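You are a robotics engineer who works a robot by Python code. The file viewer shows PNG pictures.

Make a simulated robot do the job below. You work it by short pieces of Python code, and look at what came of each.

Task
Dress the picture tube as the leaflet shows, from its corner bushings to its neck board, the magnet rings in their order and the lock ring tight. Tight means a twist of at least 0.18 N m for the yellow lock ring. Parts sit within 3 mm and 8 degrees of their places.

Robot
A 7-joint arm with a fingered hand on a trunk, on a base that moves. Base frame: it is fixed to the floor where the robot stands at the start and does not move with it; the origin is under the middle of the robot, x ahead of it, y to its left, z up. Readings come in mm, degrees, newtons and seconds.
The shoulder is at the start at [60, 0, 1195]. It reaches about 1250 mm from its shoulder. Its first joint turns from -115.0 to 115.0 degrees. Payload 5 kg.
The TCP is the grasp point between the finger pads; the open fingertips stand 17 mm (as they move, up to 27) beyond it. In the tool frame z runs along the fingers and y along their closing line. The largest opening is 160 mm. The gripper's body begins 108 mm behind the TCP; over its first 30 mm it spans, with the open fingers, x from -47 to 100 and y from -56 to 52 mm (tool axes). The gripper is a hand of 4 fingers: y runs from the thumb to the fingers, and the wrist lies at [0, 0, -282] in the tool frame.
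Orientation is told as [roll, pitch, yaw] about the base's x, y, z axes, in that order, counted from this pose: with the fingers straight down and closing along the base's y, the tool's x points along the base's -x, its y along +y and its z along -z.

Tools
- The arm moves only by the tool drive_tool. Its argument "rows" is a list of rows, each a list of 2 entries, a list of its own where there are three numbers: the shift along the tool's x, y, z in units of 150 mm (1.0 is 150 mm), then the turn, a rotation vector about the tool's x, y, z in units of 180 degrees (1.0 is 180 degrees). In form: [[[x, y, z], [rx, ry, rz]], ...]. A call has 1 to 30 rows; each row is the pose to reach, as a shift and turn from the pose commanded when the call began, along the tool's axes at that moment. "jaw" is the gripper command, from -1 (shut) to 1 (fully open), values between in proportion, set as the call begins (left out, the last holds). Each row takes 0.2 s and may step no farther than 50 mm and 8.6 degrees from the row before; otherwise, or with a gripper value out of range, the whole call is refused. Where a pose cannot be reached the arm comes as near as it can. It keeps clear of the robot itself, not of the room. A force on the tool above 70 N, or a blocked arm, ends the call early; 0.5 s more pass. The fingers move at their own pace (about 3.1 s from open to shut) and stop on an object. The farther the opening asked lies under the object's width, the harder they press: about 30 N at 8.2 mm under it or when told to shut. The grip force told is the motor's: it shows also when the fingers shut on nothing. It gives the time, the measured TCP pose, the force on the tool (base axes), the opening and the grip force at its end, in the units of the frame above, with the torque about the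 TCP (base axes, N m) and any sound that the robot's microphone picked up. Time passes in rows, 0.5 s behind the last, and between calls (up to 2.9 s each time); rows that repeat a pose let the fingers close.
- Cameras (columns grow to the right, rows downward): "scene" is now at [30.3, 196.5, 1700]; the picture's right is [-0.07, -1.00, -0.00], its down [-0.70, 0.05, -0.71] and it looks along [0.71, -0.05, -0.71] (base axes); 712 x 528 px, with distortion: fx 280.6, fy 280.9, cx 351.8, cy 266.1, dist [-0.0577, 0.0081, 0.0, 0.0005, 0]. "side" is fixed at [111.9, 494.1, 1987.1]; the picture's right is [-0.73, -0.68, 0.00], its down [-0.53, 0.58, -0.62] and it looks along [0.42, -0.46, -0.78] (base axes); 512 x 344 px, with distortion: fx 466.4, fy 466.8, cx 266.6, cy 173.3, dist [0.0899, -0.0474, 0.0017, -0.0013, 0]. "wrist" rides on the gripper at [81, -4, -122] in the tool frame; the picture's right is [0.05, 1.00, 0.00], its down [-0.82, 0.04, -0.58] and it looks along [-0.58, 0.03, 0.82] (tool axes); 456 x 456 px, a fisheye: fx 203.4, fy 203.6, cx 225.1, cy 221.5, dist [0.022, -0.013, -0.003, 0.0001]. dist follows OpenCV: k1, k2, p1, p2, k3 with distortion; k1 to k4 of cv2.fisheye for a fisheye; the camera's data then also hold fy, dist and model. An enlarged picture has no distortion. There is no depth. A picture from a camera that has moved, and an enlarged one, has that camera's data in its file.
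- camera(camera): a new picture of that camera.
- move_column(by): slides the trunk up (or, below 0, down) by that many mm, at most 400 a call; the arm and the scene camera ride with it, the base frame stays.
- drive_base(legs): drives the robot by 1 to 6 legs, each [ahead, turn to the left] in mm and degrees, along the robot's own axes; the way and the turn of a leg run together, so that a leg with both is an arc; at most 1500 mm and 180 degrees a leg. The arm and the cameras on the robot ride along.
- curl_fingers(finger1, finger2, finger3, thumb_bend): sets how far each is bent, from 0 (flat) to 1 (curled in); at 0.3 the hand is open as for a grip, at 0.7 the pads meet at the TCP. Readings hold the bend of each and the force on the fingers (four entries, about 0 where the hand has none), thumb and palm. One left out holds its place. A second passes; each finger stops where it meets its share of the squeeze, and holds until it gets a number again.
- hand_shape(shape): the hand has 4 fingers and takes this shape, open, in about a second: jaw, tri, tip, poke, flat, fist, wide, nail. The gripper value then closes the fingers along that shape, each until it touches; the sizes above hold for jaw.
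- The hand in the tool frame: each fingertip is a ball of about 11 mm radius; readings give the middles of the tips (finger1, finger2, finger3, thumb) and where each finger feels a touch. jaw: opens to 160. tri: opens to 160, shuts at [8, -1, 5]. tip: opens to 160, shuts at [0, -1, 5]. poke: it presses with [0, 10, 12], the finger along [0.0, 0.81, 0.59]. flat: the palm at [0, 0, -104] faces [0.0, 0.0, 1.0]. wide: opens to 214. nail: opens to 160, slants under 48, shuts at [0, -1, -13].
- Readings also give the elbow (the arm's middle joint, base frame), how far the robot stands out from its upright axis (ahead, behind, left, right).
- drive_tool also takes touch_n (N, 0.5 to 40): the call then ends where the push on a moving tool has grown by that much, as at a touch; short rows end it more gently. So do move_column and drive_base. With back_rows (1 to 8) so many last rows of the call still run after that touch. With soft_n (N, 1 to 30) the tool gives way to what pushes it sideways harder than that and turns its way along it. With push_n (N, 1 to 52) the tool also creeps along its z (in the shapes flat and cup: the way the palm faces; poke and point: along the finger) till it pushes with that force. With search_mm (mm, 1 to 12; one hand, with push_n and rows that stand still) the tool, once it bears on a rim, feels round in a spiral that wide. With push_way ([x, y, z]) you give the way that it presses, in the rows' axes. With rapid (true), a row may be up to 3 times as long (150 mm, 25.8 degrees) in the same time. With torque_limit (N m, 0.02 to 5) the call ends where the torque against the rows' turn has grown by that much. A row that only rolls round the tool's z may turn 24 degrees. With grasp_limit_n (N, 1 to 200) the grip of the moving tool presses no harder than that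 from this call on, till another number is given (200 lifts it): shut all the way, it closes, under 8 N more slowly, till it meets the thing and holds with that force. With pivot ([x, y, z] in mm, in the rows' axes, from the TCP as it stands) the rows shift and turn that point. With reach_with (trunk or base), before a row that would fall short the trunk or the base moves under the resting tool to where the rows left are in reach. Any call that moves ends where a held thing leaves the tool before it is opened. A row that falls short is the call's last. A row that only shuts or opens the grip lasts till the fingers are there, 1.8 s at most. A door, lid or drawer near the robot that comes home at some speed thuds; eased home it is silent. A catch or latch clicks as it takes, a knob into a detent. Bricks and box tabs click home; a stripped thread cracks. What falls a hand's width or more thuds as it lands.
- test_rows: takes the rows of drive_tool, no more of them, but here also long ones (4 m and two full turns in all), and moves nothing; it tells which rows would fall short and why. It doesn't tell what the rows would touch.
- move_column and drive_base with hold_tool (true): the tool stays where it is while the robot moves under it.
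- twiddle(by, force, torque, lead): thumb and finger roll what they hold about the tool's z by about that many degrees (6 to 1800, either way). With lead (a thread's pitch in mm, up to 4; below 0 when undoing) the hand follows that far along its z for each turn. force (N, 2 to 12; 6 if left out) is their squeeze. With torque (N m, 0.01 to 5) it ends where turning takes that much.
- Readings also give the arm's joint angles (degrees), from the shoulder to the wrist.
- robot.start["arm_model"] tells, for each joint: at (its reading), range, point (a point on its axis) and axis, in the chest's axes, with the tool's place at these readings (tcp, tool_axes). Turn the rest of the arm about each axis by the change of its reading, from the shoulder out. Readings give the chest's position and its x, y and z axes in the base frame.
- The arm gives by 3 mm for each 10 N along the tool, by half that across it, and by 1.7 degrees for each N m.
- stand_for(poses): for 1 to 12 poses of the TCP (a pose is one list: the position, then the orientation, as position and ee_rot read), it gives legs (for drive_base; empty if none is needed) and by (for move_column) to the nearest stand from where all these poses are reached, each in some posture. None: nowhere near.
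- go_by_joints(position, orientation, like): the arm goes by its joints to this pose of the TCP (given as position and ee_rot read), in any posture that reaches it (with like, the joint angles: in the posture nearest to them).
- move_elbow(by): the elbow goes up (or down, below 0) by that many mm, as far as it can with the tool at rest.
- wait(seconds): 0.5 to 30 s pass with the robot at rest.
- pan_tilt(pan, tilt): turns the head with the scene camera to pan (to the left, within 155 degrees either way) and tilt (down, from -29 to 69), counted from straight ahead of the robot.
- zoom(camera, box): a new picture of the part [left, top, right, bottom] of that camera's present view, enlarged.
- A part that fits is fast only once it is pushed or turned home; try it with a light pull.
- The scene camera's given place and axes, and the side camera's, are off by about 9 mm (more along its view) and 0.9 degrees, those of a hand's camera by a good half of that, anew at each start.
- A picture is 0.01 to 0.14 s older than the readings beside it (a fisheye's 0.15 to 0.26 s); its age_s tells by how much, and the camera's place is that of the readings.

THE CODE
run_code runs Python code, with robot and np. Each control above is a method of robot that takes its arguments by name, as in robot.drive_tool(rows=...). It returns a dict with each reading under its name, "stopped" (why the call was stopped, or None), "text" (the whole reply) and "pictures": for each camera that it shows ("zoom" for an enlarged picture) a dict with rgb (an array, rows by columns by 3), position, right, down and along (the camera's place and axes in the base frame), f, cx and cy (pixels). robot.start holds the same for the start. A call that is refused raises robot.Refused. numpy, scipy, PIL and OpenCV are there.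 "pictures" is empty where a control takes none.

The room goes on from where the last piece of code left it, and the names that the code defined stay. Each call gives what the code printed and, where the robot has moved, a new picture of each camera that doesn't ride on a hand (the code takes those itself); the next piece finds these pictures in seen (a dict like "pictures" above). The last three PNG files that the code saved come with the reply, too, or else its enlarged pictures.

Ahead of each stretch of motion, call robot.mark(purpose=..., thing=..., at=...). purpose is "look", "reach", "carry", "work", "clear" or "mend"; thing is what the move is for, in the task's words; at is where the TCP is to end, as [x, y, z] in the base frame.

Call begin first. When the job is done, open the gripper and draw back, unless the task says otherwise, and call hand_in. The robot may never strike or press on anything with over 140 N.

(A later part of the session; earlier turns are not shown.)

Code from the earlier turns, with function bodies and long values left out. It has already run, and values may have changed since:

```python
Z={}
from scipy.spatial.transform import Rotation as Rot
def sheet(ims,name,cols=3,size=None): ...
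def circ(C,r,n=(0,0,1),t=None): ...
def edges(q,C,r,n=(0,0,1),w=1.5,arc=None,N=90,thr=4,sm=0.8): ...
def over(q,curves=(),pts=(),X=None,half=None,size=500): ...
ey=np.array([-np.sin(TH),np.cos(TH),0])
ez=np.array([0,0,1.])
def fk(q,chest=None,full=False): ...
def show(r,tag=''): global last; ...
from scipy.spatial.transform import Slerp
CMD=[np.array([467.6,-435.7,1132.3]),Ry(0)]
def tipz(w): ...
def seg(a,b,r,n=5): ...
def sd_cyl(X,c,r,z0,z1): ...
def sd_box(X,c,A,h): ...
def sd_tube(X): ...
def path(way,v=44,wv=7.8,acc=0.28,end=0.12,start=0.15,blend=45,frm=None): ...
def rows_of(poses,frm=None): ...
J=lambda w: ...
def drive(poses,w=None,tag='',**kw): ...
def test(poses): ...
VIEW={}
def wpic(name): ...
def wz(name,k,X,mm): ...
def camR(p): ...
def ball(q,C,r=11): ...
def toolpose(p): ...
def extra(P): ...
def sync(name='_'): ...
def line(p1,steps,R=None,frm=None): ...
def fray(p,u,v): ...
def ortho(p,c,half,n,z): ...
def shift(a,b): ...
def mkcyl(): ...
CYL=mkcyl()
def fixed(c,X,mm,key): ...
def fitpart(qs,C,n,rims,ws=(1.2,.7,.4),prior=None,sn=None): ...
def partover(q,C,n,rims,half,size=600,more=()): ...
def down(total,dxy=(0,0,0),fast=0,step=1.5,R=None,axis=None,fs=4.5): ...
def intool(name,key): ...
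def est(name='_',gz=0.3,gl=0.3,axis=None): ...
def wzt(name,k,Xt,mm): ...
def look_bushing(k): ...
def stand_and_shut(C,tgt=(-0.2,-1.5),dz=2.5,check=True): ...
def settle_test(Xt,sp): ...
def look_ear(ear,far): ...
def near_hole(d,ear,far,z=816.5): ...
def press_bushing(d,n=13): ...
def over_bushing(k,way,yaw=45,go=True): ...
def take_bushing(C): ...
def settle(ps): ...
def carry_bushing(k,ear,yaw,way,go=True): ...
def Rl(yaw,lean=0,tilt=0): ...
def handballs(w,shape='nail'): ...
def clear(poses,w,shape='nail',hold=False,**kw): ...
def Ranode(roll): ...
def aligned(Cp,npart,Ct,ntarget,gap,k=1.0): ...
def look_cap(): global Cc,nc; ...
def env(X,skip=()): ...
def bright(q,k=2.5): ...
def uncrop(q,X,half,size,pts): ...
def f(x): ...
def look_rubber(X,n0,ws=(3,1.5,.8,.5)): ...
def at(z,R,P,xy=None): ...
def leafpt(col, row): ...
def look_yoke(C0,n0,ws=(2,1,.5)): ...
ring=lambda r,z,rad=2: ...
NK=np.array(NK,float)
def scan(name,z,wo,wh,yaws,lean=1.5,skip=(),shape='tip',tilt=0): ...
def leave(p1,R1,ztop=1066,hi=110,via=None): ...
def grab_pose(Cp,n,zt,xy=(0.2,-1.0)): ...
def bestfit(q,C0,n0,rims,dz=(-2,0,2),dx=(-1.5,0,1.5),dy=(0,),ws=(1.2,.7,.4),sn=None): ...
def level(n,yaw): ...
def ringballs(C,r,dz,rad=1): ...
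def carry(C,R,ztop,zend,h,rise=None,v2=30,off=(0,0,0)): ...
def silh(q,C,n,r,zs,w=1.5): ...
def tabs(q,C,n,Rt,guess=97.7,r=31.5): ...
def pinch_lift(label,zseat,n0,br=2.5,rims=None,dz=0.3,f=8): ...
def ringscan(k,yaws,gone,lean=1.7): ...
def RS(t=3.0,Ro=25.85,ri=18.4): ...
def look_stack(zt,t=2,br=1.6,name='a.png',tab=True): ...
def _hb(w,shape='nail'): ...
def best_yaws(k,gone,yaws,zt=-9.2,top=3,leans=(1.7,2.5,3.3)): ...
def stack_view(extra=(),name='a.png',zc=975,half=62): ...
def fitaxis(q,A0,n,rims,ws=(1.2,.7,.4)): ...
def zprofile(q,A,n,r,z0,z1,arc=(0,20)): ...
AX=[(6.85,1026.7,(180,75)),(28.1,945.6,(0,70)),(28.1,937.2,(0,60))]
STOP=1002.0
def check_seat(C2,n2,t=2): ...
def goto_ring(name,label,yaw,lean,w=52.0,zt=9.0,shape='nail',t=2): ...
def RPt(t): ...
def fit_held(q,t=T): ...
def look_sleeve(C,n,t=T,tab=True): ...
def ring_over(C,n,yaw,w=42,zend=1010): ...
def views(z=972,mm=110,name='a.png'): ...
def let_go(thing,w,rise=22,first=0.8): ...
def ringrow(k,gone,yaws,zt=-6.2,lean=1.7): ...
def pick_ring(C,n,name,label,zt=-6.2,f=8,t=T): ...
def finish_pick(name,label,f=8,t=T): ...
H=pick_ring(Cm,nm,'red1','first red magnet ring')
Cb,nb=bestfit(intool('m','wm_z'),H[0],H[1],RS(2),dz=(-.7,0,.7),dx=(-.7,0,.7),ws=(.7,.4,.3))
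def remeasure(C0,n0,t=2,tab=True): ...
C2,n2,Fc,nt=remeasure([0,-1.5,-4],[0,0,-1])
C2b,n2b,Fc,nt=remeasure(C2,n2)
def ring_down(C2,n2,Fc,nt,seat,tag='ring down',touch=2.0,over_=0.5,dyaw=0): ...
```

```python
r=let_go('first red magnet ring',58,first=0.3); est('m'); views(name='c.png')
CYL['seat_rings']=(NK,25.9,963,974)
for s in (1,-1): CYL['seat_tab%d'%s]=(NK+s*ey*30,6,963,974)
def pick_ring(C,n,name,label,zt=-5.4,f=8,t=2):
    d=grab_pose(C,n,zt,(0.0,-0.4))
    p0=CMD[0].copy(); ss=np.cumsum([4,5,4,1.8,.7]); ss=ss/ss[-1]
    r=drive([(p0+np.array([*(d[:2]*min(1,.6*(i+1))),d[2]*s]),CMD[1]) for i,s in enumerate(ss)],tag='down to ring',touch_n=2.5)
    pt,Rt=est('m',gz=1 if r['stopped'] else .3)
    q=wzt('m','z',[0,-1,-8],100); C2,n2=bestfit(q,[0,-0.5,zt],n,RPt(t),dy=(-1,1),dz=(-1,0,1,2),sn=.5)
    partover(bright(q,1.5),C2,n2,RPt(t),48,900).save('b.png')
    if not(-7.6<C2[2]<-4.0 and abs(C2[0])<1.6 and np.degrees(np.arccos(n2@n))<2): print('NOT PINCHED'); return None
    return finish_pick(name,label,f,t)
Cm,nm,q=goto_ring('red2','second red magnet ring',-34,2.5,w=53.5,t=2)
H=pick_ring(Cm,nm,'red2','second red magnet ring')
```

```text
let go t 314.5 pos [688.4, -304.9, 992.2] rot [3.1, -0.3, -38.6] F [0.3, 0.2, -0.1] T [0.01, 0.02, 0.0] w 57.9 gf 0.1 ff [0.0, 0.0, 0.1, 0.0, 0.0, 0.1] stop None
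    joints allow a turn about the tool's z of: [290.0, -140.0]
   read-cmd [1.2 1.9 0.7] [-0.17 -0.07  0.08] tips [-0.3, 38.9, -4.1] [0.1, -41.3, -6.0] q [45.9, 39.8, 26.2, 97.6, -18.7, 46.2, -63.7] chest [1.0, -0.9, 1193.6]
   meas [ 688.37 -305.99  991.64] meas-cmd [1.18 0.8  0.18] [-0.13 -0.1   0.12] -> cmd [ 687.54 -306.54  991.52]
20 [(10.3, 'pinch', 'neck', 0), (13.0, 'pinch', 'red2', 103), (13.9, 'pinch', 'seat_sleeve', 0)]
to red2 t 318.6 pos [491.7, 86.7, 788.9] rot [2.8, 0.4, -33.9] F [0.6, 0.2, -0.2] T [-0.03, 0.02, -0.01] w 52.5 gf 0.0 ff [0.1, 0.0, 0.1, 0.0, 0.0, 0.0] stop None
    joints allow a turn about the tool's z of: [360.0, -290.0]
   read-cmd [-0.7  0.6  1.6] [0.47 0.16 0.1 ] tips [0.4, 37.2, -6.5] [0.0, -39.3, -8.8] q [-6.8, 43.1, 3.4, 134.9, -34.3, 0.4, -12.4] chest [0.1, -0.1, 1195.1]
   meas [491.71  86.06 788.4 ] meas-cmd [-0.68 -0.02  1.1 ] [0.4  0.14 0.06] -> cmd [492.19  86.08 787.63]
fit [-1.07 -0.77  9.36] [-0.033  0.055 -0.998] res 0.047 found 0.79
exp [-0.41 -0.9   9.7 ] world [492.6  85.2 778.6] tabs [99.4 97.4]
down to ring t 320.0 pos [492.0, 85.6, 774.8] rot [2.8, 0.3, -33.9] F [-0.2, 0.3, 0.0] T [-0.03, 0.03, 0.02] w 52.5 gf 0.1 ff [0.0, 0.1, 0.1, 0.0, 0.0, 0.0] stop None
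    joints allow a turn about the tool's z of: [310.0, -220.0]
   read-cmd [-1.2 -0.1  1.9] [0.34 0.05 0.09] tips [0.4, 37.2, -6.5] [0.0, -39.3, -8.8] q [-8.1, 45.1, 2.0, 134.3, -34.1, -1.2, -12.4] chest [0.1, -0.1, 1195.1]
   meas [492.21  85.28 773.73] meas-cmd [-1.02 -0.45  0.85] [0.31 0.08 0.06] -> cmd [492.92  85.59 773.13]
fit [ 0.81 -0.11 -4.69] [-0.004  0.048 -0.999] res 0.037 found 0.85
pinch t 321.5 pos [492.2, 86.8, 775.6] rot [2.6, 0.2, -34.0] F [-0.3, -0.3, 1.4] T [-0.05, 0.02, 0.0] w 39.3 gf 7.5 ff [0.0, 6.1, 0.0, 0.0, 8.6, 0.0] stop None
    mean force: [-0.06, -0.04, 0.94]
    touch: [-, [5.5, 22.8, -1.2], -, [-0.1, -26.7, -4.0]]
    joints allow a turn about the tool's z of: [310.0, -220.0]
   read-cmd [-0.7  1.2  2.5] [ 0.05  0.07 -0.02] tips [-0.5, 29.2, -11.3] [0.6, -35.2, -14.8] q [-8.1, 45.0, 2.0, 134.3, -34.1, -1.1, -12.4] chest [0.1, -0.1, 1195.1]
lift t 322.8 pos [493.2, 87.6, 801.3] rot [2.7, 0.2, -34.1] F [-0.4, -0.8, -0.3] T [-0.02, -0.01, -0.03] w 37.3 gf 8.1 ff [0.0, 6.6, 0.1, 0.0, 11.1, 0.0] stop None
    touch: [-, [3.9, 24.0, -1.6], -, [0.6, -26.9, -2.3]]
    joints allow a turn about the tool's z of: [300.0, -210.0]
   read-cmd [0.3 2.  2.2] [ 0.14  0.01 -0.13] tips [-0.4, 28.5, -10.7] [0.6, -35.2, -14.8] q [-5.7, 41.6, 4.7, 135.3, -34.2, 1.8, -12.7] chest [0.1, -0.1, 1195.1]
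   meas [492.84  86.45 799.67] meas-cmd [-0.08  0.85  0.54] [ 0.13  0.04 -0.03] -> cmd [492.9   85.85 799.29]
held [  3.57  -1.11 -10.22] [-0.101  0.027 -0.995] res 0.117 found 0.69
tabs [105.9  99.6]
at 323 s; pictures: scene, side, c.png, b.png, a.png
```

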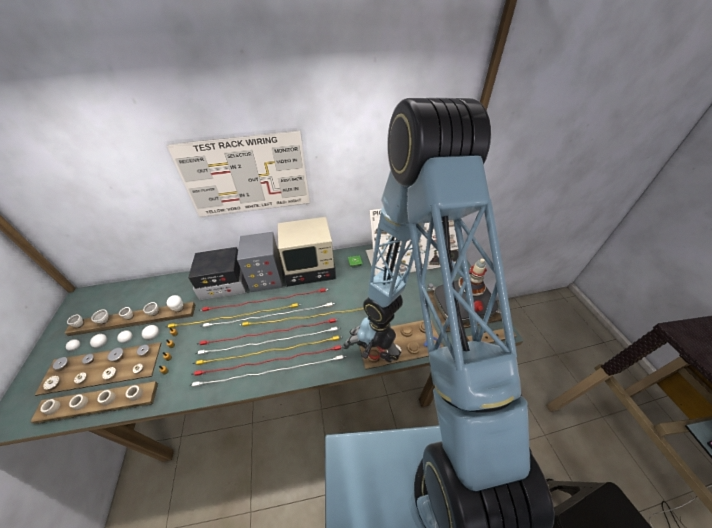

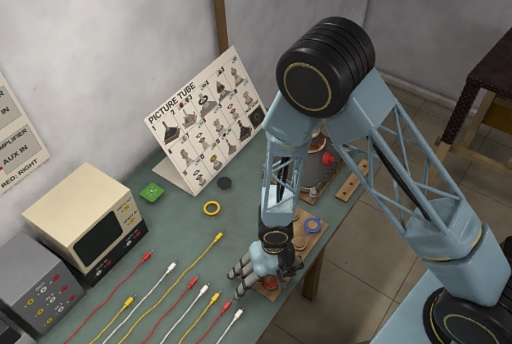

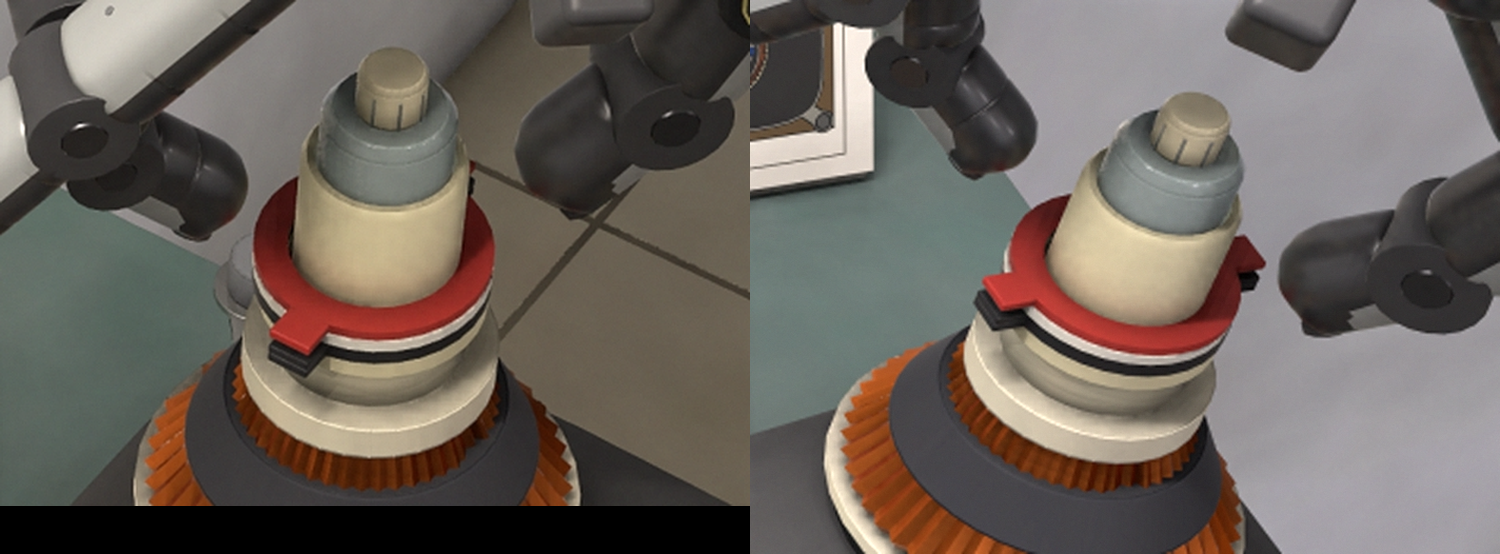

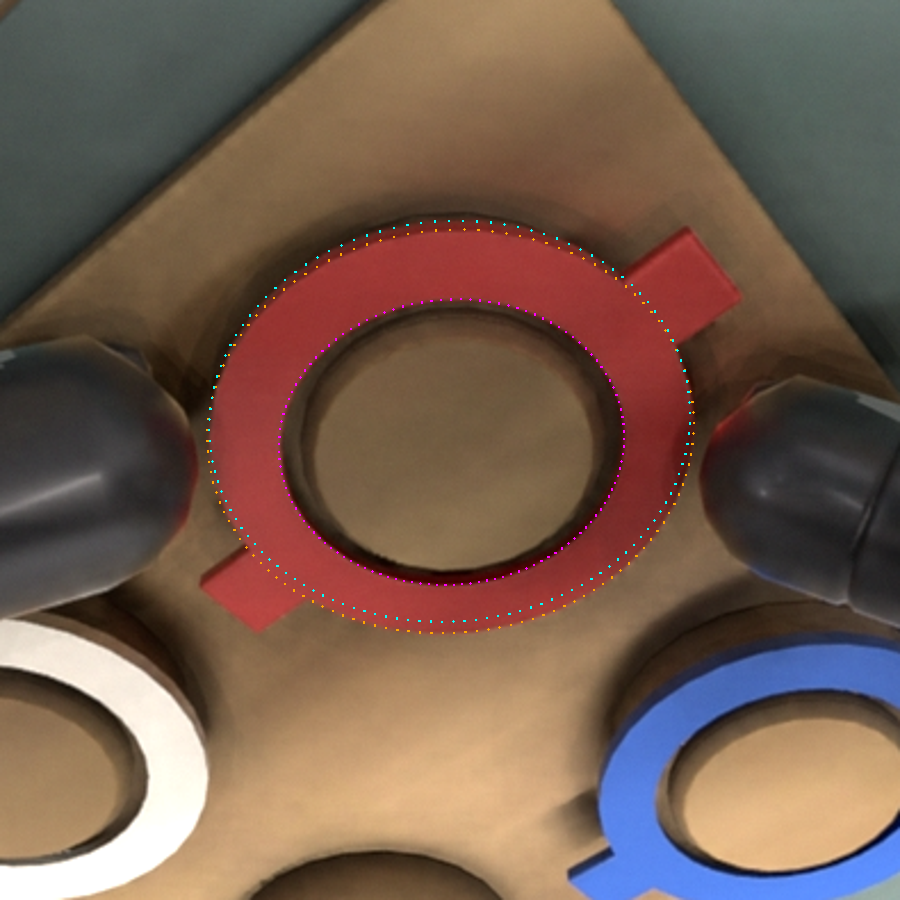

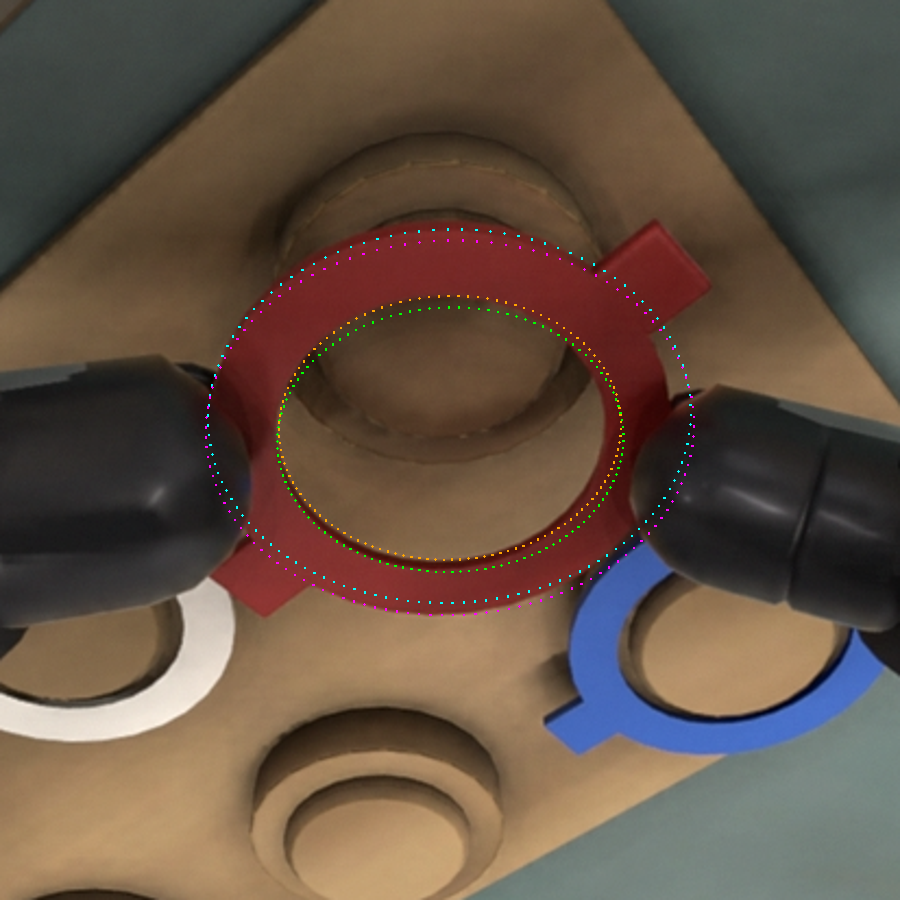

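```python
def fit_held(q,t=2,inits=None):
    best=None
    for C0,n0 in inits or (([0,2,-7.8],[0,.18,-1]),([0,.5,-7],[0,.12,-1]),([0,0,-4],[0,.05,-1]),([0,-2,-3.5],[0,.02,-1])):
        for dx in (-1.5,0,1.5):
          for dz in (-.8,.8):
            C,n,e=fitpart([q],np.array(C0)+[dx,0,dz],n0,RS(t),ws=(1.2,.7,.4,.3))
            m=sum(len(edges(q,C+n*d_,r_,n,.4,arc,N=50,thr=12)) for r_,d_,arc in RS(t))/(50*len(RS(t))); s=e/max(m,.05)**4
            if best is None or s<best[0]: best=(s,C,n,e,m)
    _,C,n,e,m=best; print('held',C.round(2),n.round(3),'res %.3f found %.2f'%(e,m)); partover(bright(q,1.3),C,n,RS(t)[:4],48,900).save('a.png'); return C,n,m
q=intool('m','wm_z'); Cb,nb,m=fit_held(q); pt,Rt=VIEW['m']['tool']; print(tabs(q,Cb,nb,Rt))
over(bright(q,3),[],[],np.array([2,24,-3.]),16,800).save('b.png')
fixed('side',pt,110,'d_h'); fixed('scene',pt,110,'s_h'); sheet([bright(Z['d_h'],1.8),bright(Z['s_h'],1.8)],'c.png',size=750)
```

```text
held [ 0.46 -2.   -4.01] [ 0.001  0.032 -0.999] res 0.064 found 0.77
[100.2  99.8]
at 323 s; pictures: a.png, b.png, c.png
```

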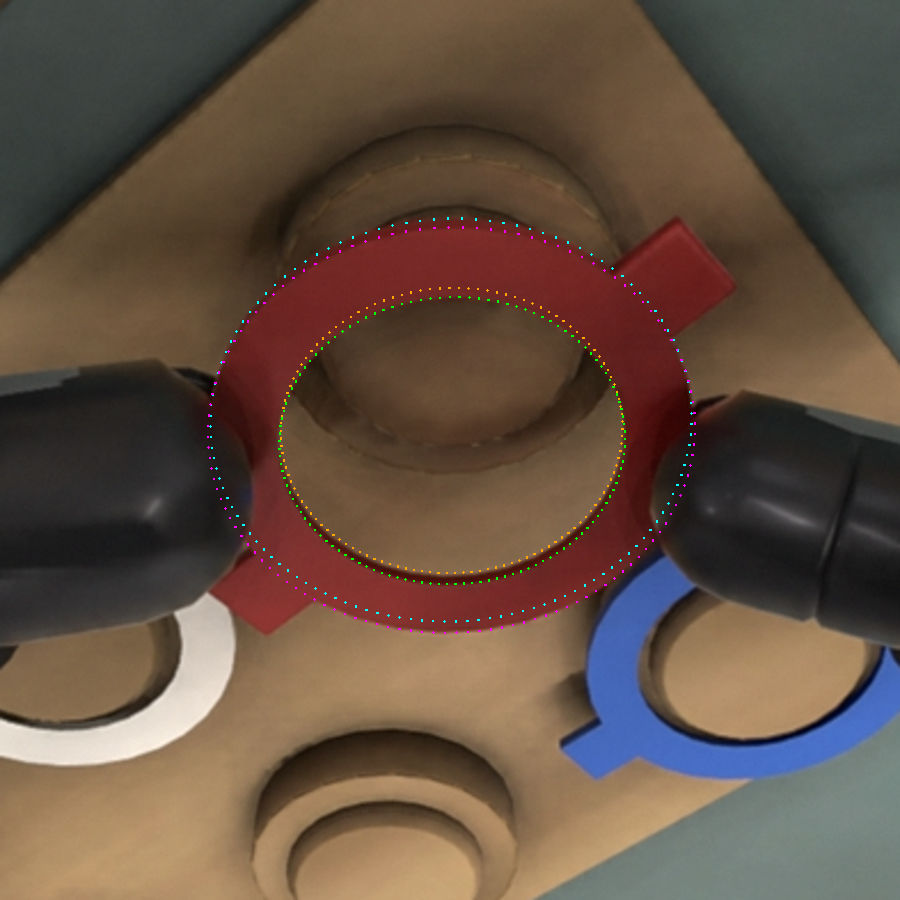

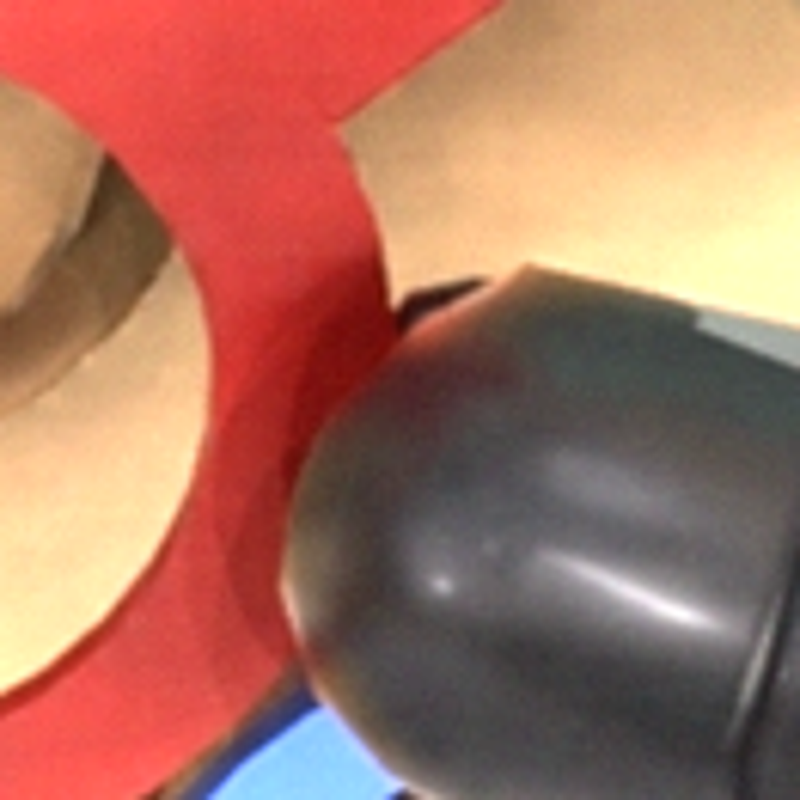

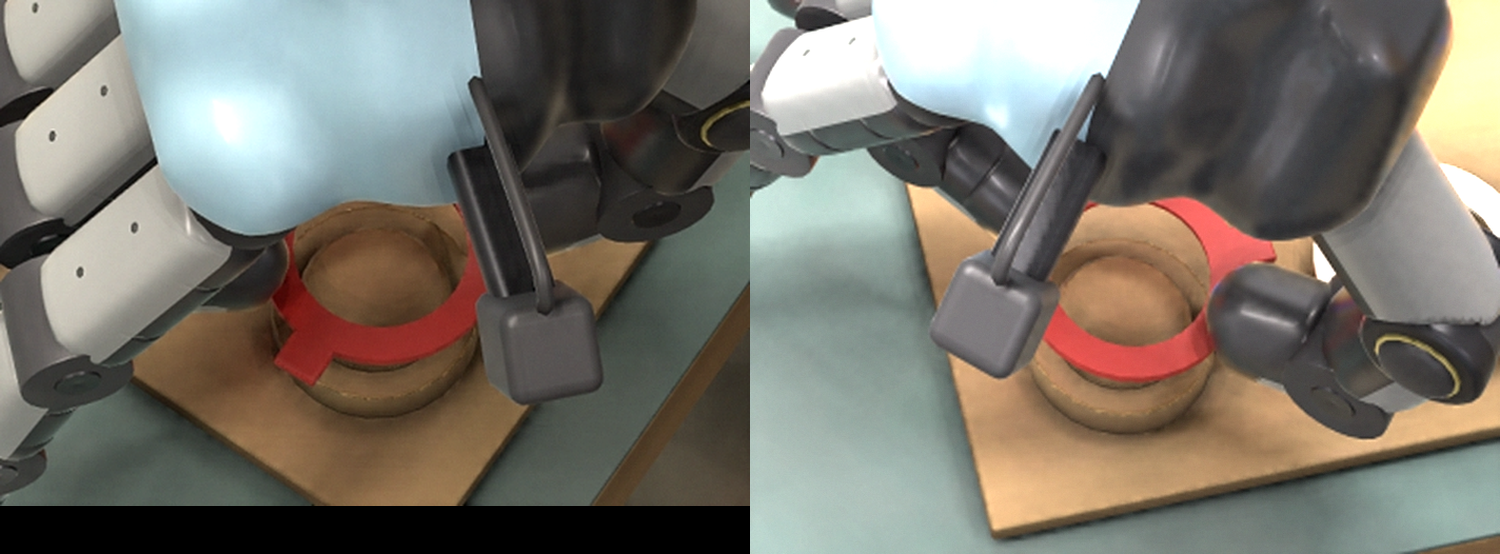

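```python
r=show(robot.wait(seconds=1.5),'wait')
pt,Rt=est('m',gz=0,gl=0); q2=wzt('m','z',[0,-1,-8],100)
C_,n_=bestfit(q2,Cb,nb,RS(2),dy=(0,),dz=(-.7,0,.7),dx=(-.7,0,.7),ws=(.7,.4,.3)); C0_,n0_=bestfit(q,Cb,nb,RS(2),dy=(0,),dz=(-.7,0,.7),dx=(-.7,0,.7),ws=(.7,.4,.3))
sheet([over(bright(x,3),[circ(Cb,25.85,nb)],[],np.array([2,24,-3.]),16,600) for x in(q,q2)],'b.png')
```

```text
wait t 324.3 pos [493.3, 87.5, 801.2] rot [2.7, 0.2, -34.1] F [-0.7, -0.6, -1.1] T [-0.01, 0.0, 0.02] w 37.3 gf 8.0 ff [0.0, 6.6, 0.0, 0.0, 11.0, 0.0] stop None
    mean force: [-0.06, 0.02, -0.15]
    touch: [-, [4.3, 21.9, -0.8], -, [-0.8, -26.9, -2.7]]
   meas [492.86  86.35 799.61] meas-cmd [-0.04  0.5   0.31] [ 0.11  0.04 -0.03] -> cmd [492.9   85.85 799.29]
fit [ 0.46 -2.01 -4.02] [ 0.001  0.034 -0.999] res 0.059 found 0.85
fit [ 0.46 -2.   -4.01] [ 0.001  0.032 -0.999] res 0.064 found 0.84
at 324 s; pictures: scene, side, b.png
```

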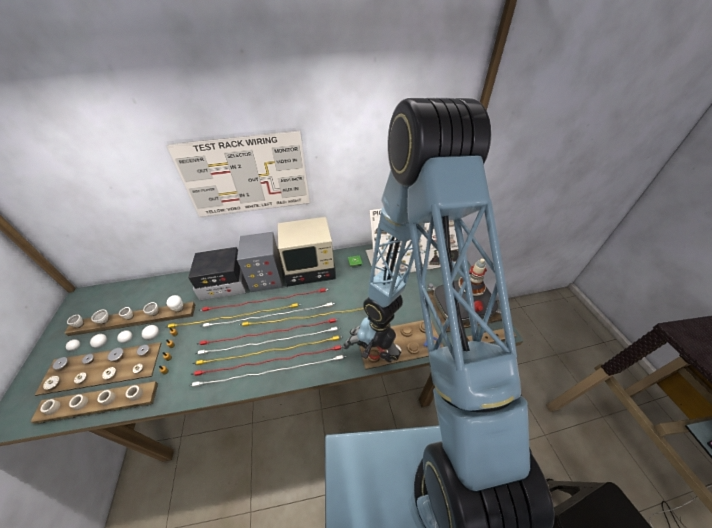

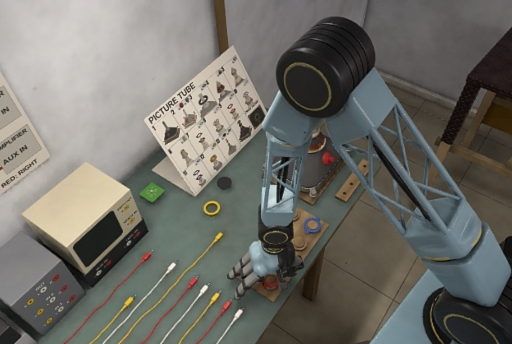

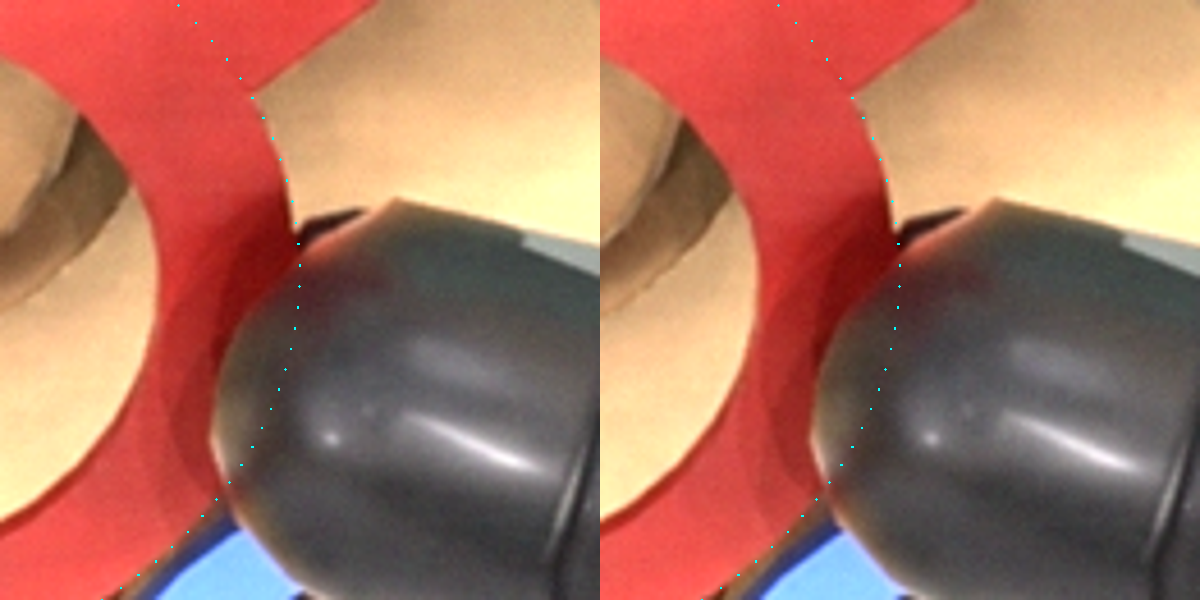

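```python
r=ring_over(Cb,nb,-36.3,w=40)
pt,Rt=est('m'); q=wzt('m','z',[0,-1,10],130)
C2,n2,Fc,nt=remeasure(Cb,nb)
```

```text
23 [(3.9, 'held', 'neck', 104), (5.8, 'pinch', 'neck', 106), (6.8, 'held', 'seat_sleeve', 106), (10.3, 'pinch', 'seat_sleeve', 106), (11.0, 'held', 'spigot', 101), (11.9, 'pinch', 'spigot', 103)]
ring over sleeve t 329.0 pos [689.5, -302.6, 1008.8] rot [1.8, 0.0, -36.1] F [-1.2, 0.8, 0.6] T [0.01, 0.0, 0.0] w 37.3 gf 8.1 ff [0.1, 6.4, 0.0, 0.0, 10.5, 0.1] stop None
    touch: [-, [4.0, 23.3, -1.3], -, [0.0, -27.3, -2.3]]
    joints allow a turn about the tool's z of: [300.0, -140.0]
   read-cmd [0.6 2.7 2.7] [-0.09 -0.03  0.2 ] tips [-0.4, 28.5, -10.7] [-0.2, -34.2, -13.7] q [41.7, 38.0, 21.3, 96.6, -15.3, 48.0, -68.2] chest [0.7, -0.5, 1195.4]
   meas [ 689.55 -303.9  1007.52] meas-cmd [0.61 1.43 1.46] [-0.12  0.    0.19] -> cmd [ 689.12 -304.9  1006.5 ]
fit [ 0.32 -1.87 -3.9 ] [-0.004  0.035 -0.999] res 0.033 found 0.84
pose offset [-0.08 -1.13 -0.03] ring top z 1010.9
picture offset [ 0.65 -1.49 -0.04] ring top z 1011.8
tabs [98.2 97.8] tilt 0.4
at 329 s; pictures: scene, side, b.png
```

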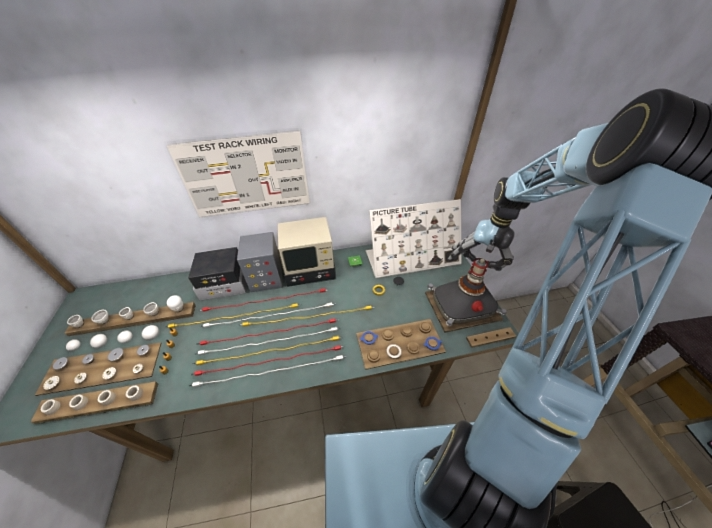

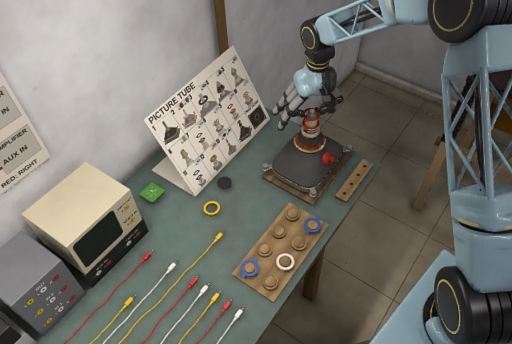

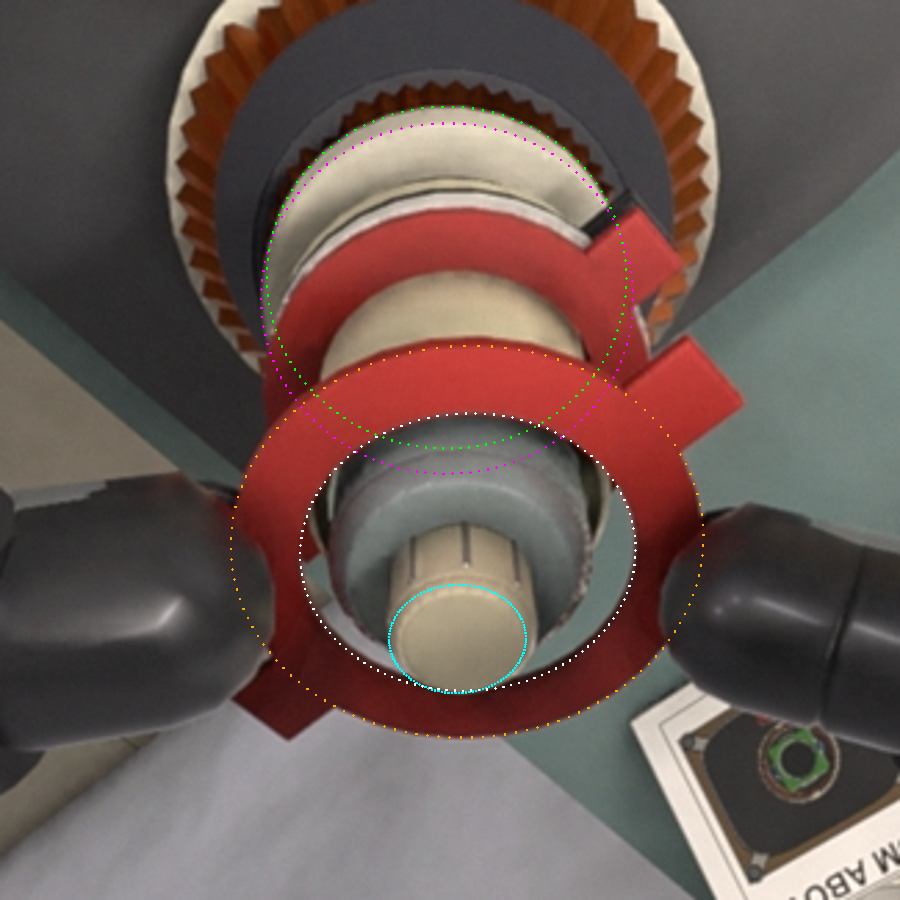

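```python
left=ring_down(C2,n2,Fc+[0,0.3,0],nt,975.6-STOP); views(name='c.png')
if left<10:
    r=let_go('second red magnet ring',58,first=0.3); est('m'); views()
```

```text
ring down t 332.5 pos [688.6, -305.2, 973.0] rot [1.9, -0.5, -36.2] F [-0.7, 0.4, 1.5] T [-0.03, 0.04, 0.01] w 37.7 gf 5.3 ff [0.1, 5.6, 0.0, 0.0, 12.3, 0.0] stop stopped in row 14: the force on the tool changed by as much as was asked; the commanded pose now lies on the row's line, as far along as the tool got
    touch: [-, [3.7, 23.3, -0.8], -, [-0.4, -27.0, -3.3]]
    joints allow a turn about the tool's z of: [300.0, -140.0]
    stopped in row 14: the force on the tool changed by as much as was asked; the commanded pose now lies on the row's line, as far along as the tool got
   read-cmd [0.4 0.3 2.9] [-0.38 -0.1   0.06] tips [-0.4, 28.5, -10.7] [0.3, -35.5, -14.5] q [41.3, 40.2, 20.3, 97.8, -16.1, 44.2, -67.8] chest [0.6, -0.4, 1195.3]
   meas [ 688.26 -305.34  972.03] meas-cmd [0.08 0.18 1.92] [-0.38 -0.09  0.13] -> cmd [ 688.21 -305.46  972.03]
went 34.5 of 36.2
let go t 335.2 pos [687.5, -305.3, 995.7] rot [2.0, -0.6, -36.2] F [0.2, 0.1, 0.4] T [0.0, 0.01, 0.01] w 58.0 gf 0.0 ff [0.1, 0.0, 0.1, 0.1, 0.0, 0.1] stop None
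    joints allow a turn about the tool's z of: [300.0, -140.0]
   read-cmd [-0.7  0.2  1.7] [-0.29 -0.22  0.04] tips [-0.4, 40.3, -3.5] [0.0, -40.8, -6.4] q [41.7, 38.7, 20.9, 97.4, -15.4, 46.0, -68.3] chest [0.7, -0.5, 1195.3]
   meas [ 688.17 -306.15  994.6 ] meas-cmd [-0.04 -0.69  0.57] [-0.25 -0.18  0.06] -> cmd [ 688.2  -305.67  994.2 ]
at 335 s; pictures: scene, side, c.png, a.png
```

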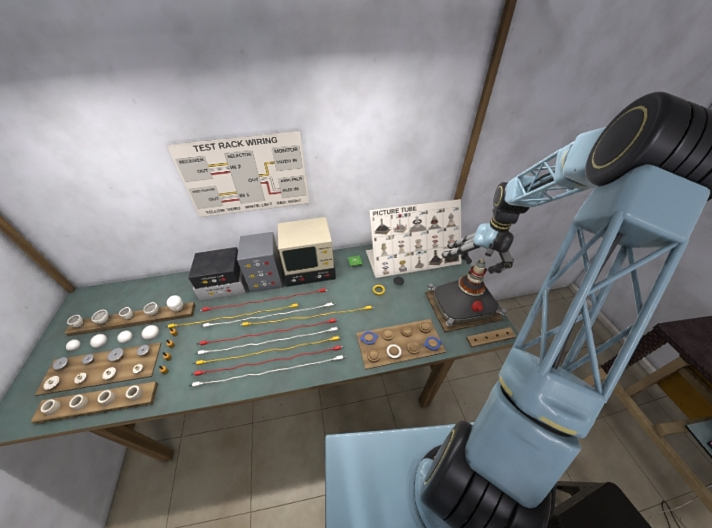

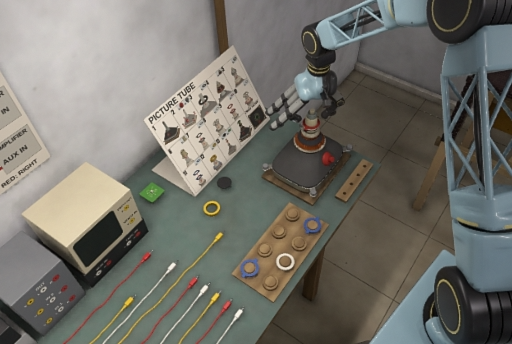

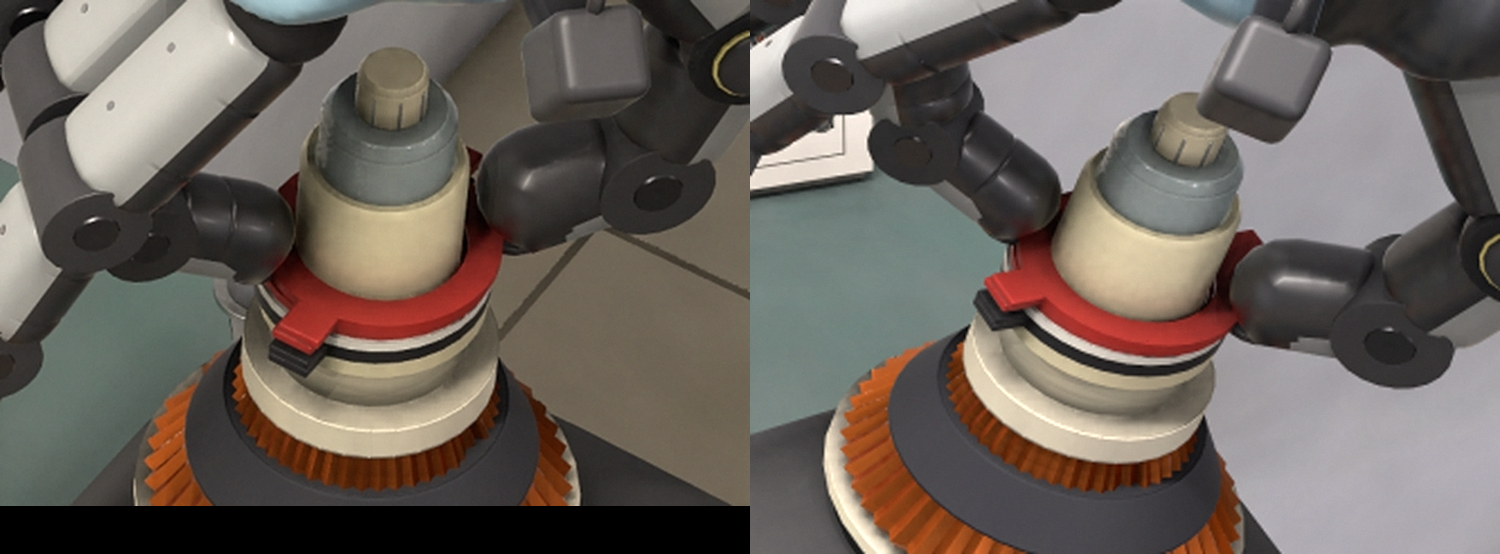

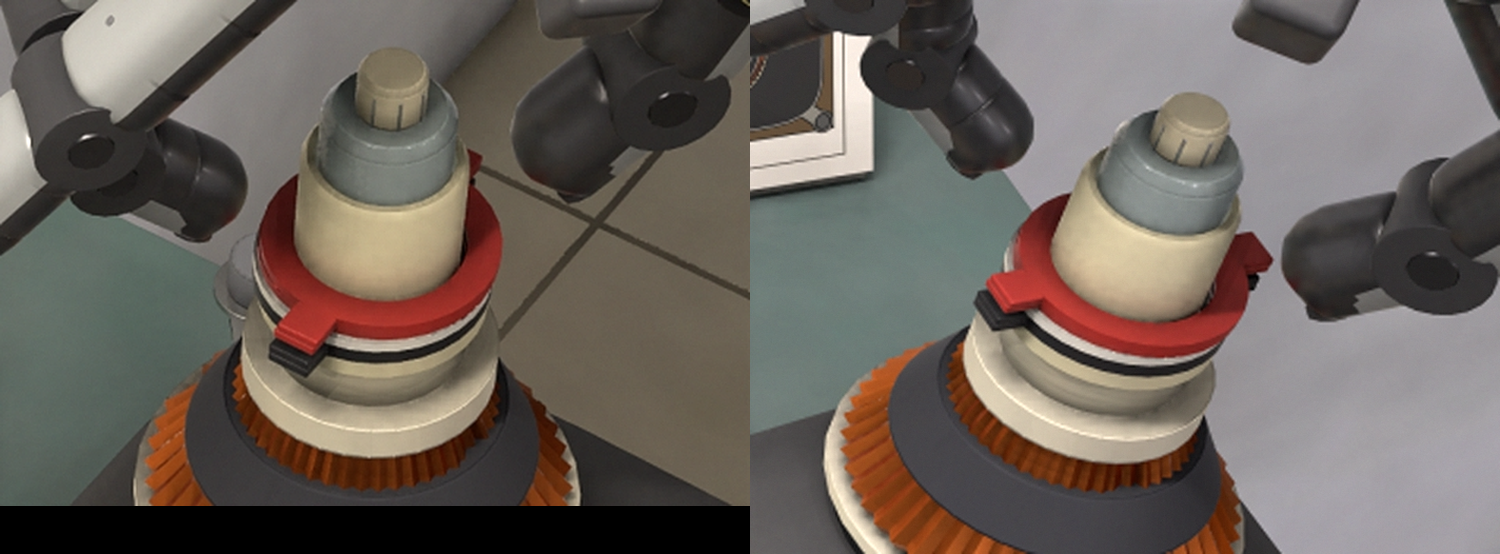

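```python
CYL['seat_rings']=(NK,26.2,963,976)
for s in (1,-1): CYL['seat_tab%d'%s]=(NK+s*ey*30,6,963,976)
Cm,nm,q=goto_ring('white2','second white spacer ring',-86,2.0,w=53.5,t=2.4)
H=pick_ring(Cm,nm,'white2','second white spacer ring',zt=-6.3,t=2.4)
```

```text
18 [(11.7, 'pinch', 'neck', 0), (13.3, 'pinch', 'white2', 93), (15.2, 'pinch', 'seat_sleeve', 0)]
to white2 t 338.8 pos [501.6, 13.9, 787.9] rot [1.9, -0.2, -86.0] F [-0.4, -0.5, 0.3] T [-0.01, 0.01, 0.01] w 53.3 gf 0.2 ff [0.1, 0.0, 0.1, 0.1, 0.1, 0.0] stop None
    joints allow a turn about the tool's z of: [330.0, -330.0]
   read-cmd [-0.9  1.6  0.6] [-0.21  0.09 -0.  ] tips [0.3, 36.3, -6.6] [0.5, -39.0, -9.1] q [-1.9, 43.3, -0.2, 134.8, -7.7, -0.1, 5.4] chest [0.5, -0.2, 1195.4]
   meas [501.74  13.04 786.82] meas-cmd [-0.79  0.77 -0.46] [-0.15 -0.    0.03] -> cmd [502.29  12.5  787.14]
fit [ 0.12 -0.2   9.37] [ 0.     0.035 -0.999] res 0.031 found 0.95
exp [-0.52 -0.46  8.71] world [502.1  12.9 777.6] tabs [92.  91.8]
down to ring t 340.1 pos [503.2, 13.8, 773.5] rot [1.9, -0.2, -86.0] F [0.5, 0.5, -0.9] T [0.0, -0.01, 0.01] w 53.3 gf 0.0 ff [0.0, 0.0, 0.1, 0.1, 0.0, 0.1] stop None
    joints allow a turn about the tool's z of: [260.0, -260.0]
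   read-cmd [0.2 1.1 2. ] [-0.18  0.09 -0.01] tips [0.3, 36.3, -6.6] [0.5, -39.0, -9.1] q [-2.2, 45.4, -0.4, 134.0, -7.6, -1.4, 5.5] chest [0.6, -0.3, 1195.4]
   meas [502.87  13.2  772.71] meas-cmd [-0.15  0.54  1.22] [-0.16  0.08  0.04] -> cmd [502.98  12.83 771.85]
fit [-0.35 -0.45 -5.5 ] [-0.001  0.034 -0.999] res 0.026 found 0.95
pinch t 341.0 pos [503.2, 13.8, 773.8] rot [1.9, -0.2, -86.0] F [1.6, -0.3, 0.8] T [-0.01, 0.03, -0.01] w 45.7 gf 4.5 ff [0.0, 0.8, 0.0, 0.0, 0.7, 0.0] stop None
    mean force: [-0.22, 0.24, 0.29]
    touch: [-, [1.0, 25.1, -3.4], -, [-1.2, -25.6, -5.9]]
    joints allow a turn about the tool's z of: [260.0, -260.0]
   read-cmd [0.2 1.  1.9] [-0.15  0.07 -0.01] tips [-0.3, 31.8, -11.9] [-0.5, -35.8, -13.5] q [-2.2, 45.3, -0.4, 134.1, -7.6, -1.4, 5.5] chest [0.6, -0.3, 1195.4]
lift t 342.4 pos [503.9, 13.7, 799.7] rot [1.9, -0.2, -86.0] F [0.2, 0.0, -0.2] T [0.01, 0.05, -0.03] w 38.9 gf 5.0 ff [0.1, 4.6, 0.0, 0.1, 7.0, 0.1] stop None
    touch: [-, [1.9, 24.6, -1.1], -, [-1.5, -27.1, -3.2]]
    joints allow a turn about the tool's z of: [260.0, -250.0]
   read-cmd [0.9 0.9 1.8] [-0.15  0.07 -0.01] tips [-0.5, 29.6, -11.2] [0.4, -33.7, -14.4] q [-1.7, 41.9, 0.1, 135.0, -7.6, 1.1, 5.3] chest [0.6, -0.3, 1195.4]
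   meas [503.49  12.85 797.98] meas-cmd [0.52 0.03 0.13] [-0.1   0.03  0.02] -> cmd [503.13  12.83 797.89]
held [-1.22 -1.49 -4.21] [ 0.006  0.029 -1.   ] res 0.034 found 0.99
tabs [96.5 89.8]
at 342 s; pictures: scene, side, b.png, a.png
```

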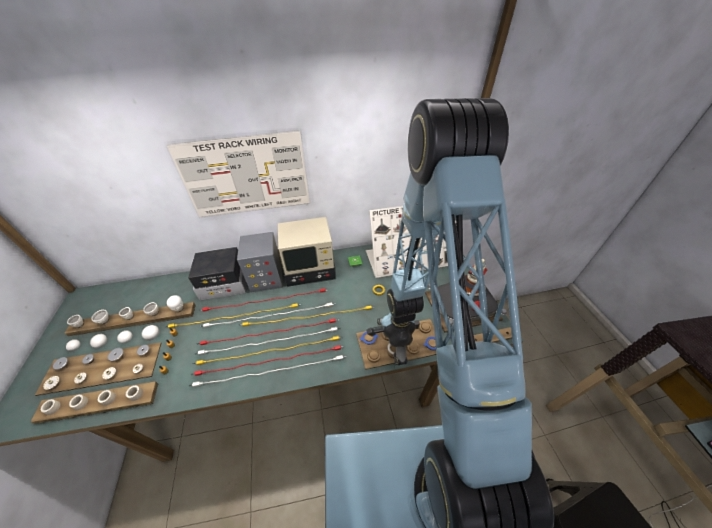

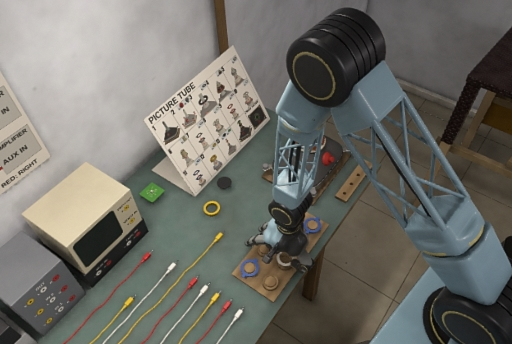

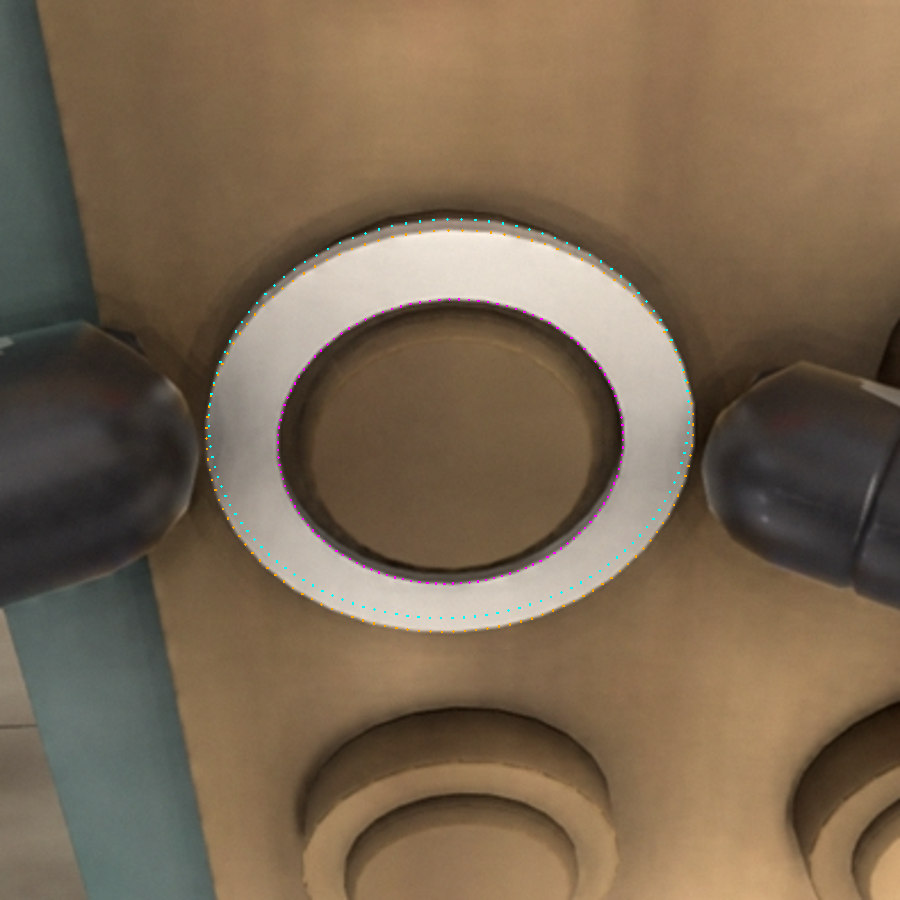

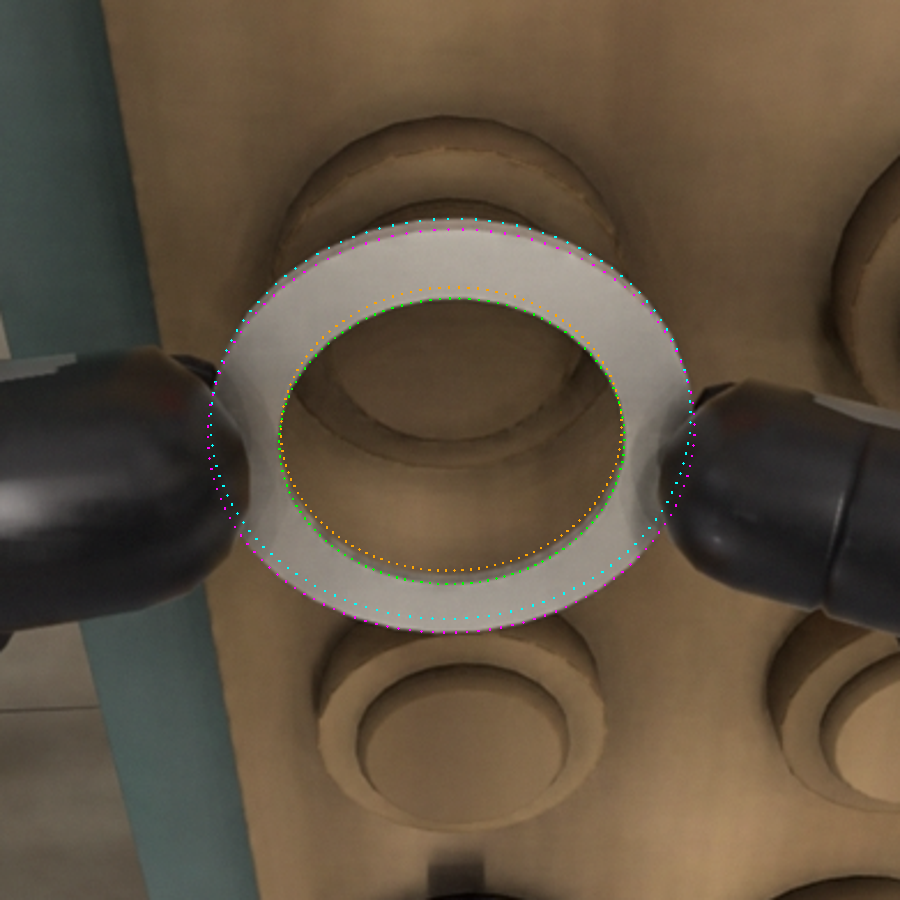

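```python
Cb,nb=H
r=ring_over(Cb,nb,-55,w=40)
pt,Rt=est('m'); q=wzt('m','z',[0,-1,10],130)
C2,n2,Fc,nt=remeasure(Cb,nb,t=2.4,tab=False)
```

```text
22 [(3.9, 'held', 'neck', 93), (6.3, 'pinch', 'neck', 95), (6.8, 'held', 'seat_sleeve', 95), (10.6, 'pinch', 'seat_sleeve', 95), (11.0, 'held', 'spigot', 90), (12.4, 'pinch', 'spigot', 92)]
ring over sleeve t 346.9 pos [688.3, -304.4, 1006.5] rot [1.8, 0.3, -55.0] F [-0.1, -0.5, -0.9] T [0.02, 0.0, -0.01] w 38.8 gf 5.3 ff [0.1, 4.9, 0.1, 0.0, 7.8, 0.0] stop None
    touch: [-, [3.6, 24.4, -1.0], -, [-0.8, -27.4, -2.3]]
    joints allow a turn about the tool's z of: [280.0, -160.0]
   read-cmd [0.4 0.4 0.7] [ 0.05 -0.13 -0.01] tips [-0.5, 29.6, -11.2] [0.4, -33.7, -14.4] q [39.5, 37.5, 17.9, 97.0, -12.4, 47.0, -51.8] chest [0.7, -0.5, 1195.6]
   meas [ 687.73 -305.02 1005.09] meas-cmd [-0.18 -0.19 -0.75] [ 0.17 -0.06  0.04] -> cmd [ 687.86 -304.89 1005.62]
fit [-1.1  -1.66 -4.27] [ 0.002  0.028 -1.   ] res 0.029 found 1.00
pose offset [-0.07  0.35  0.01] ring top z 1009.6
picture offset [ 0.33 -0.12 -0.  ] ring top z 1011.2
tabs  tilt 0.5
at 347 s; pictures: scene, side, b.png
```

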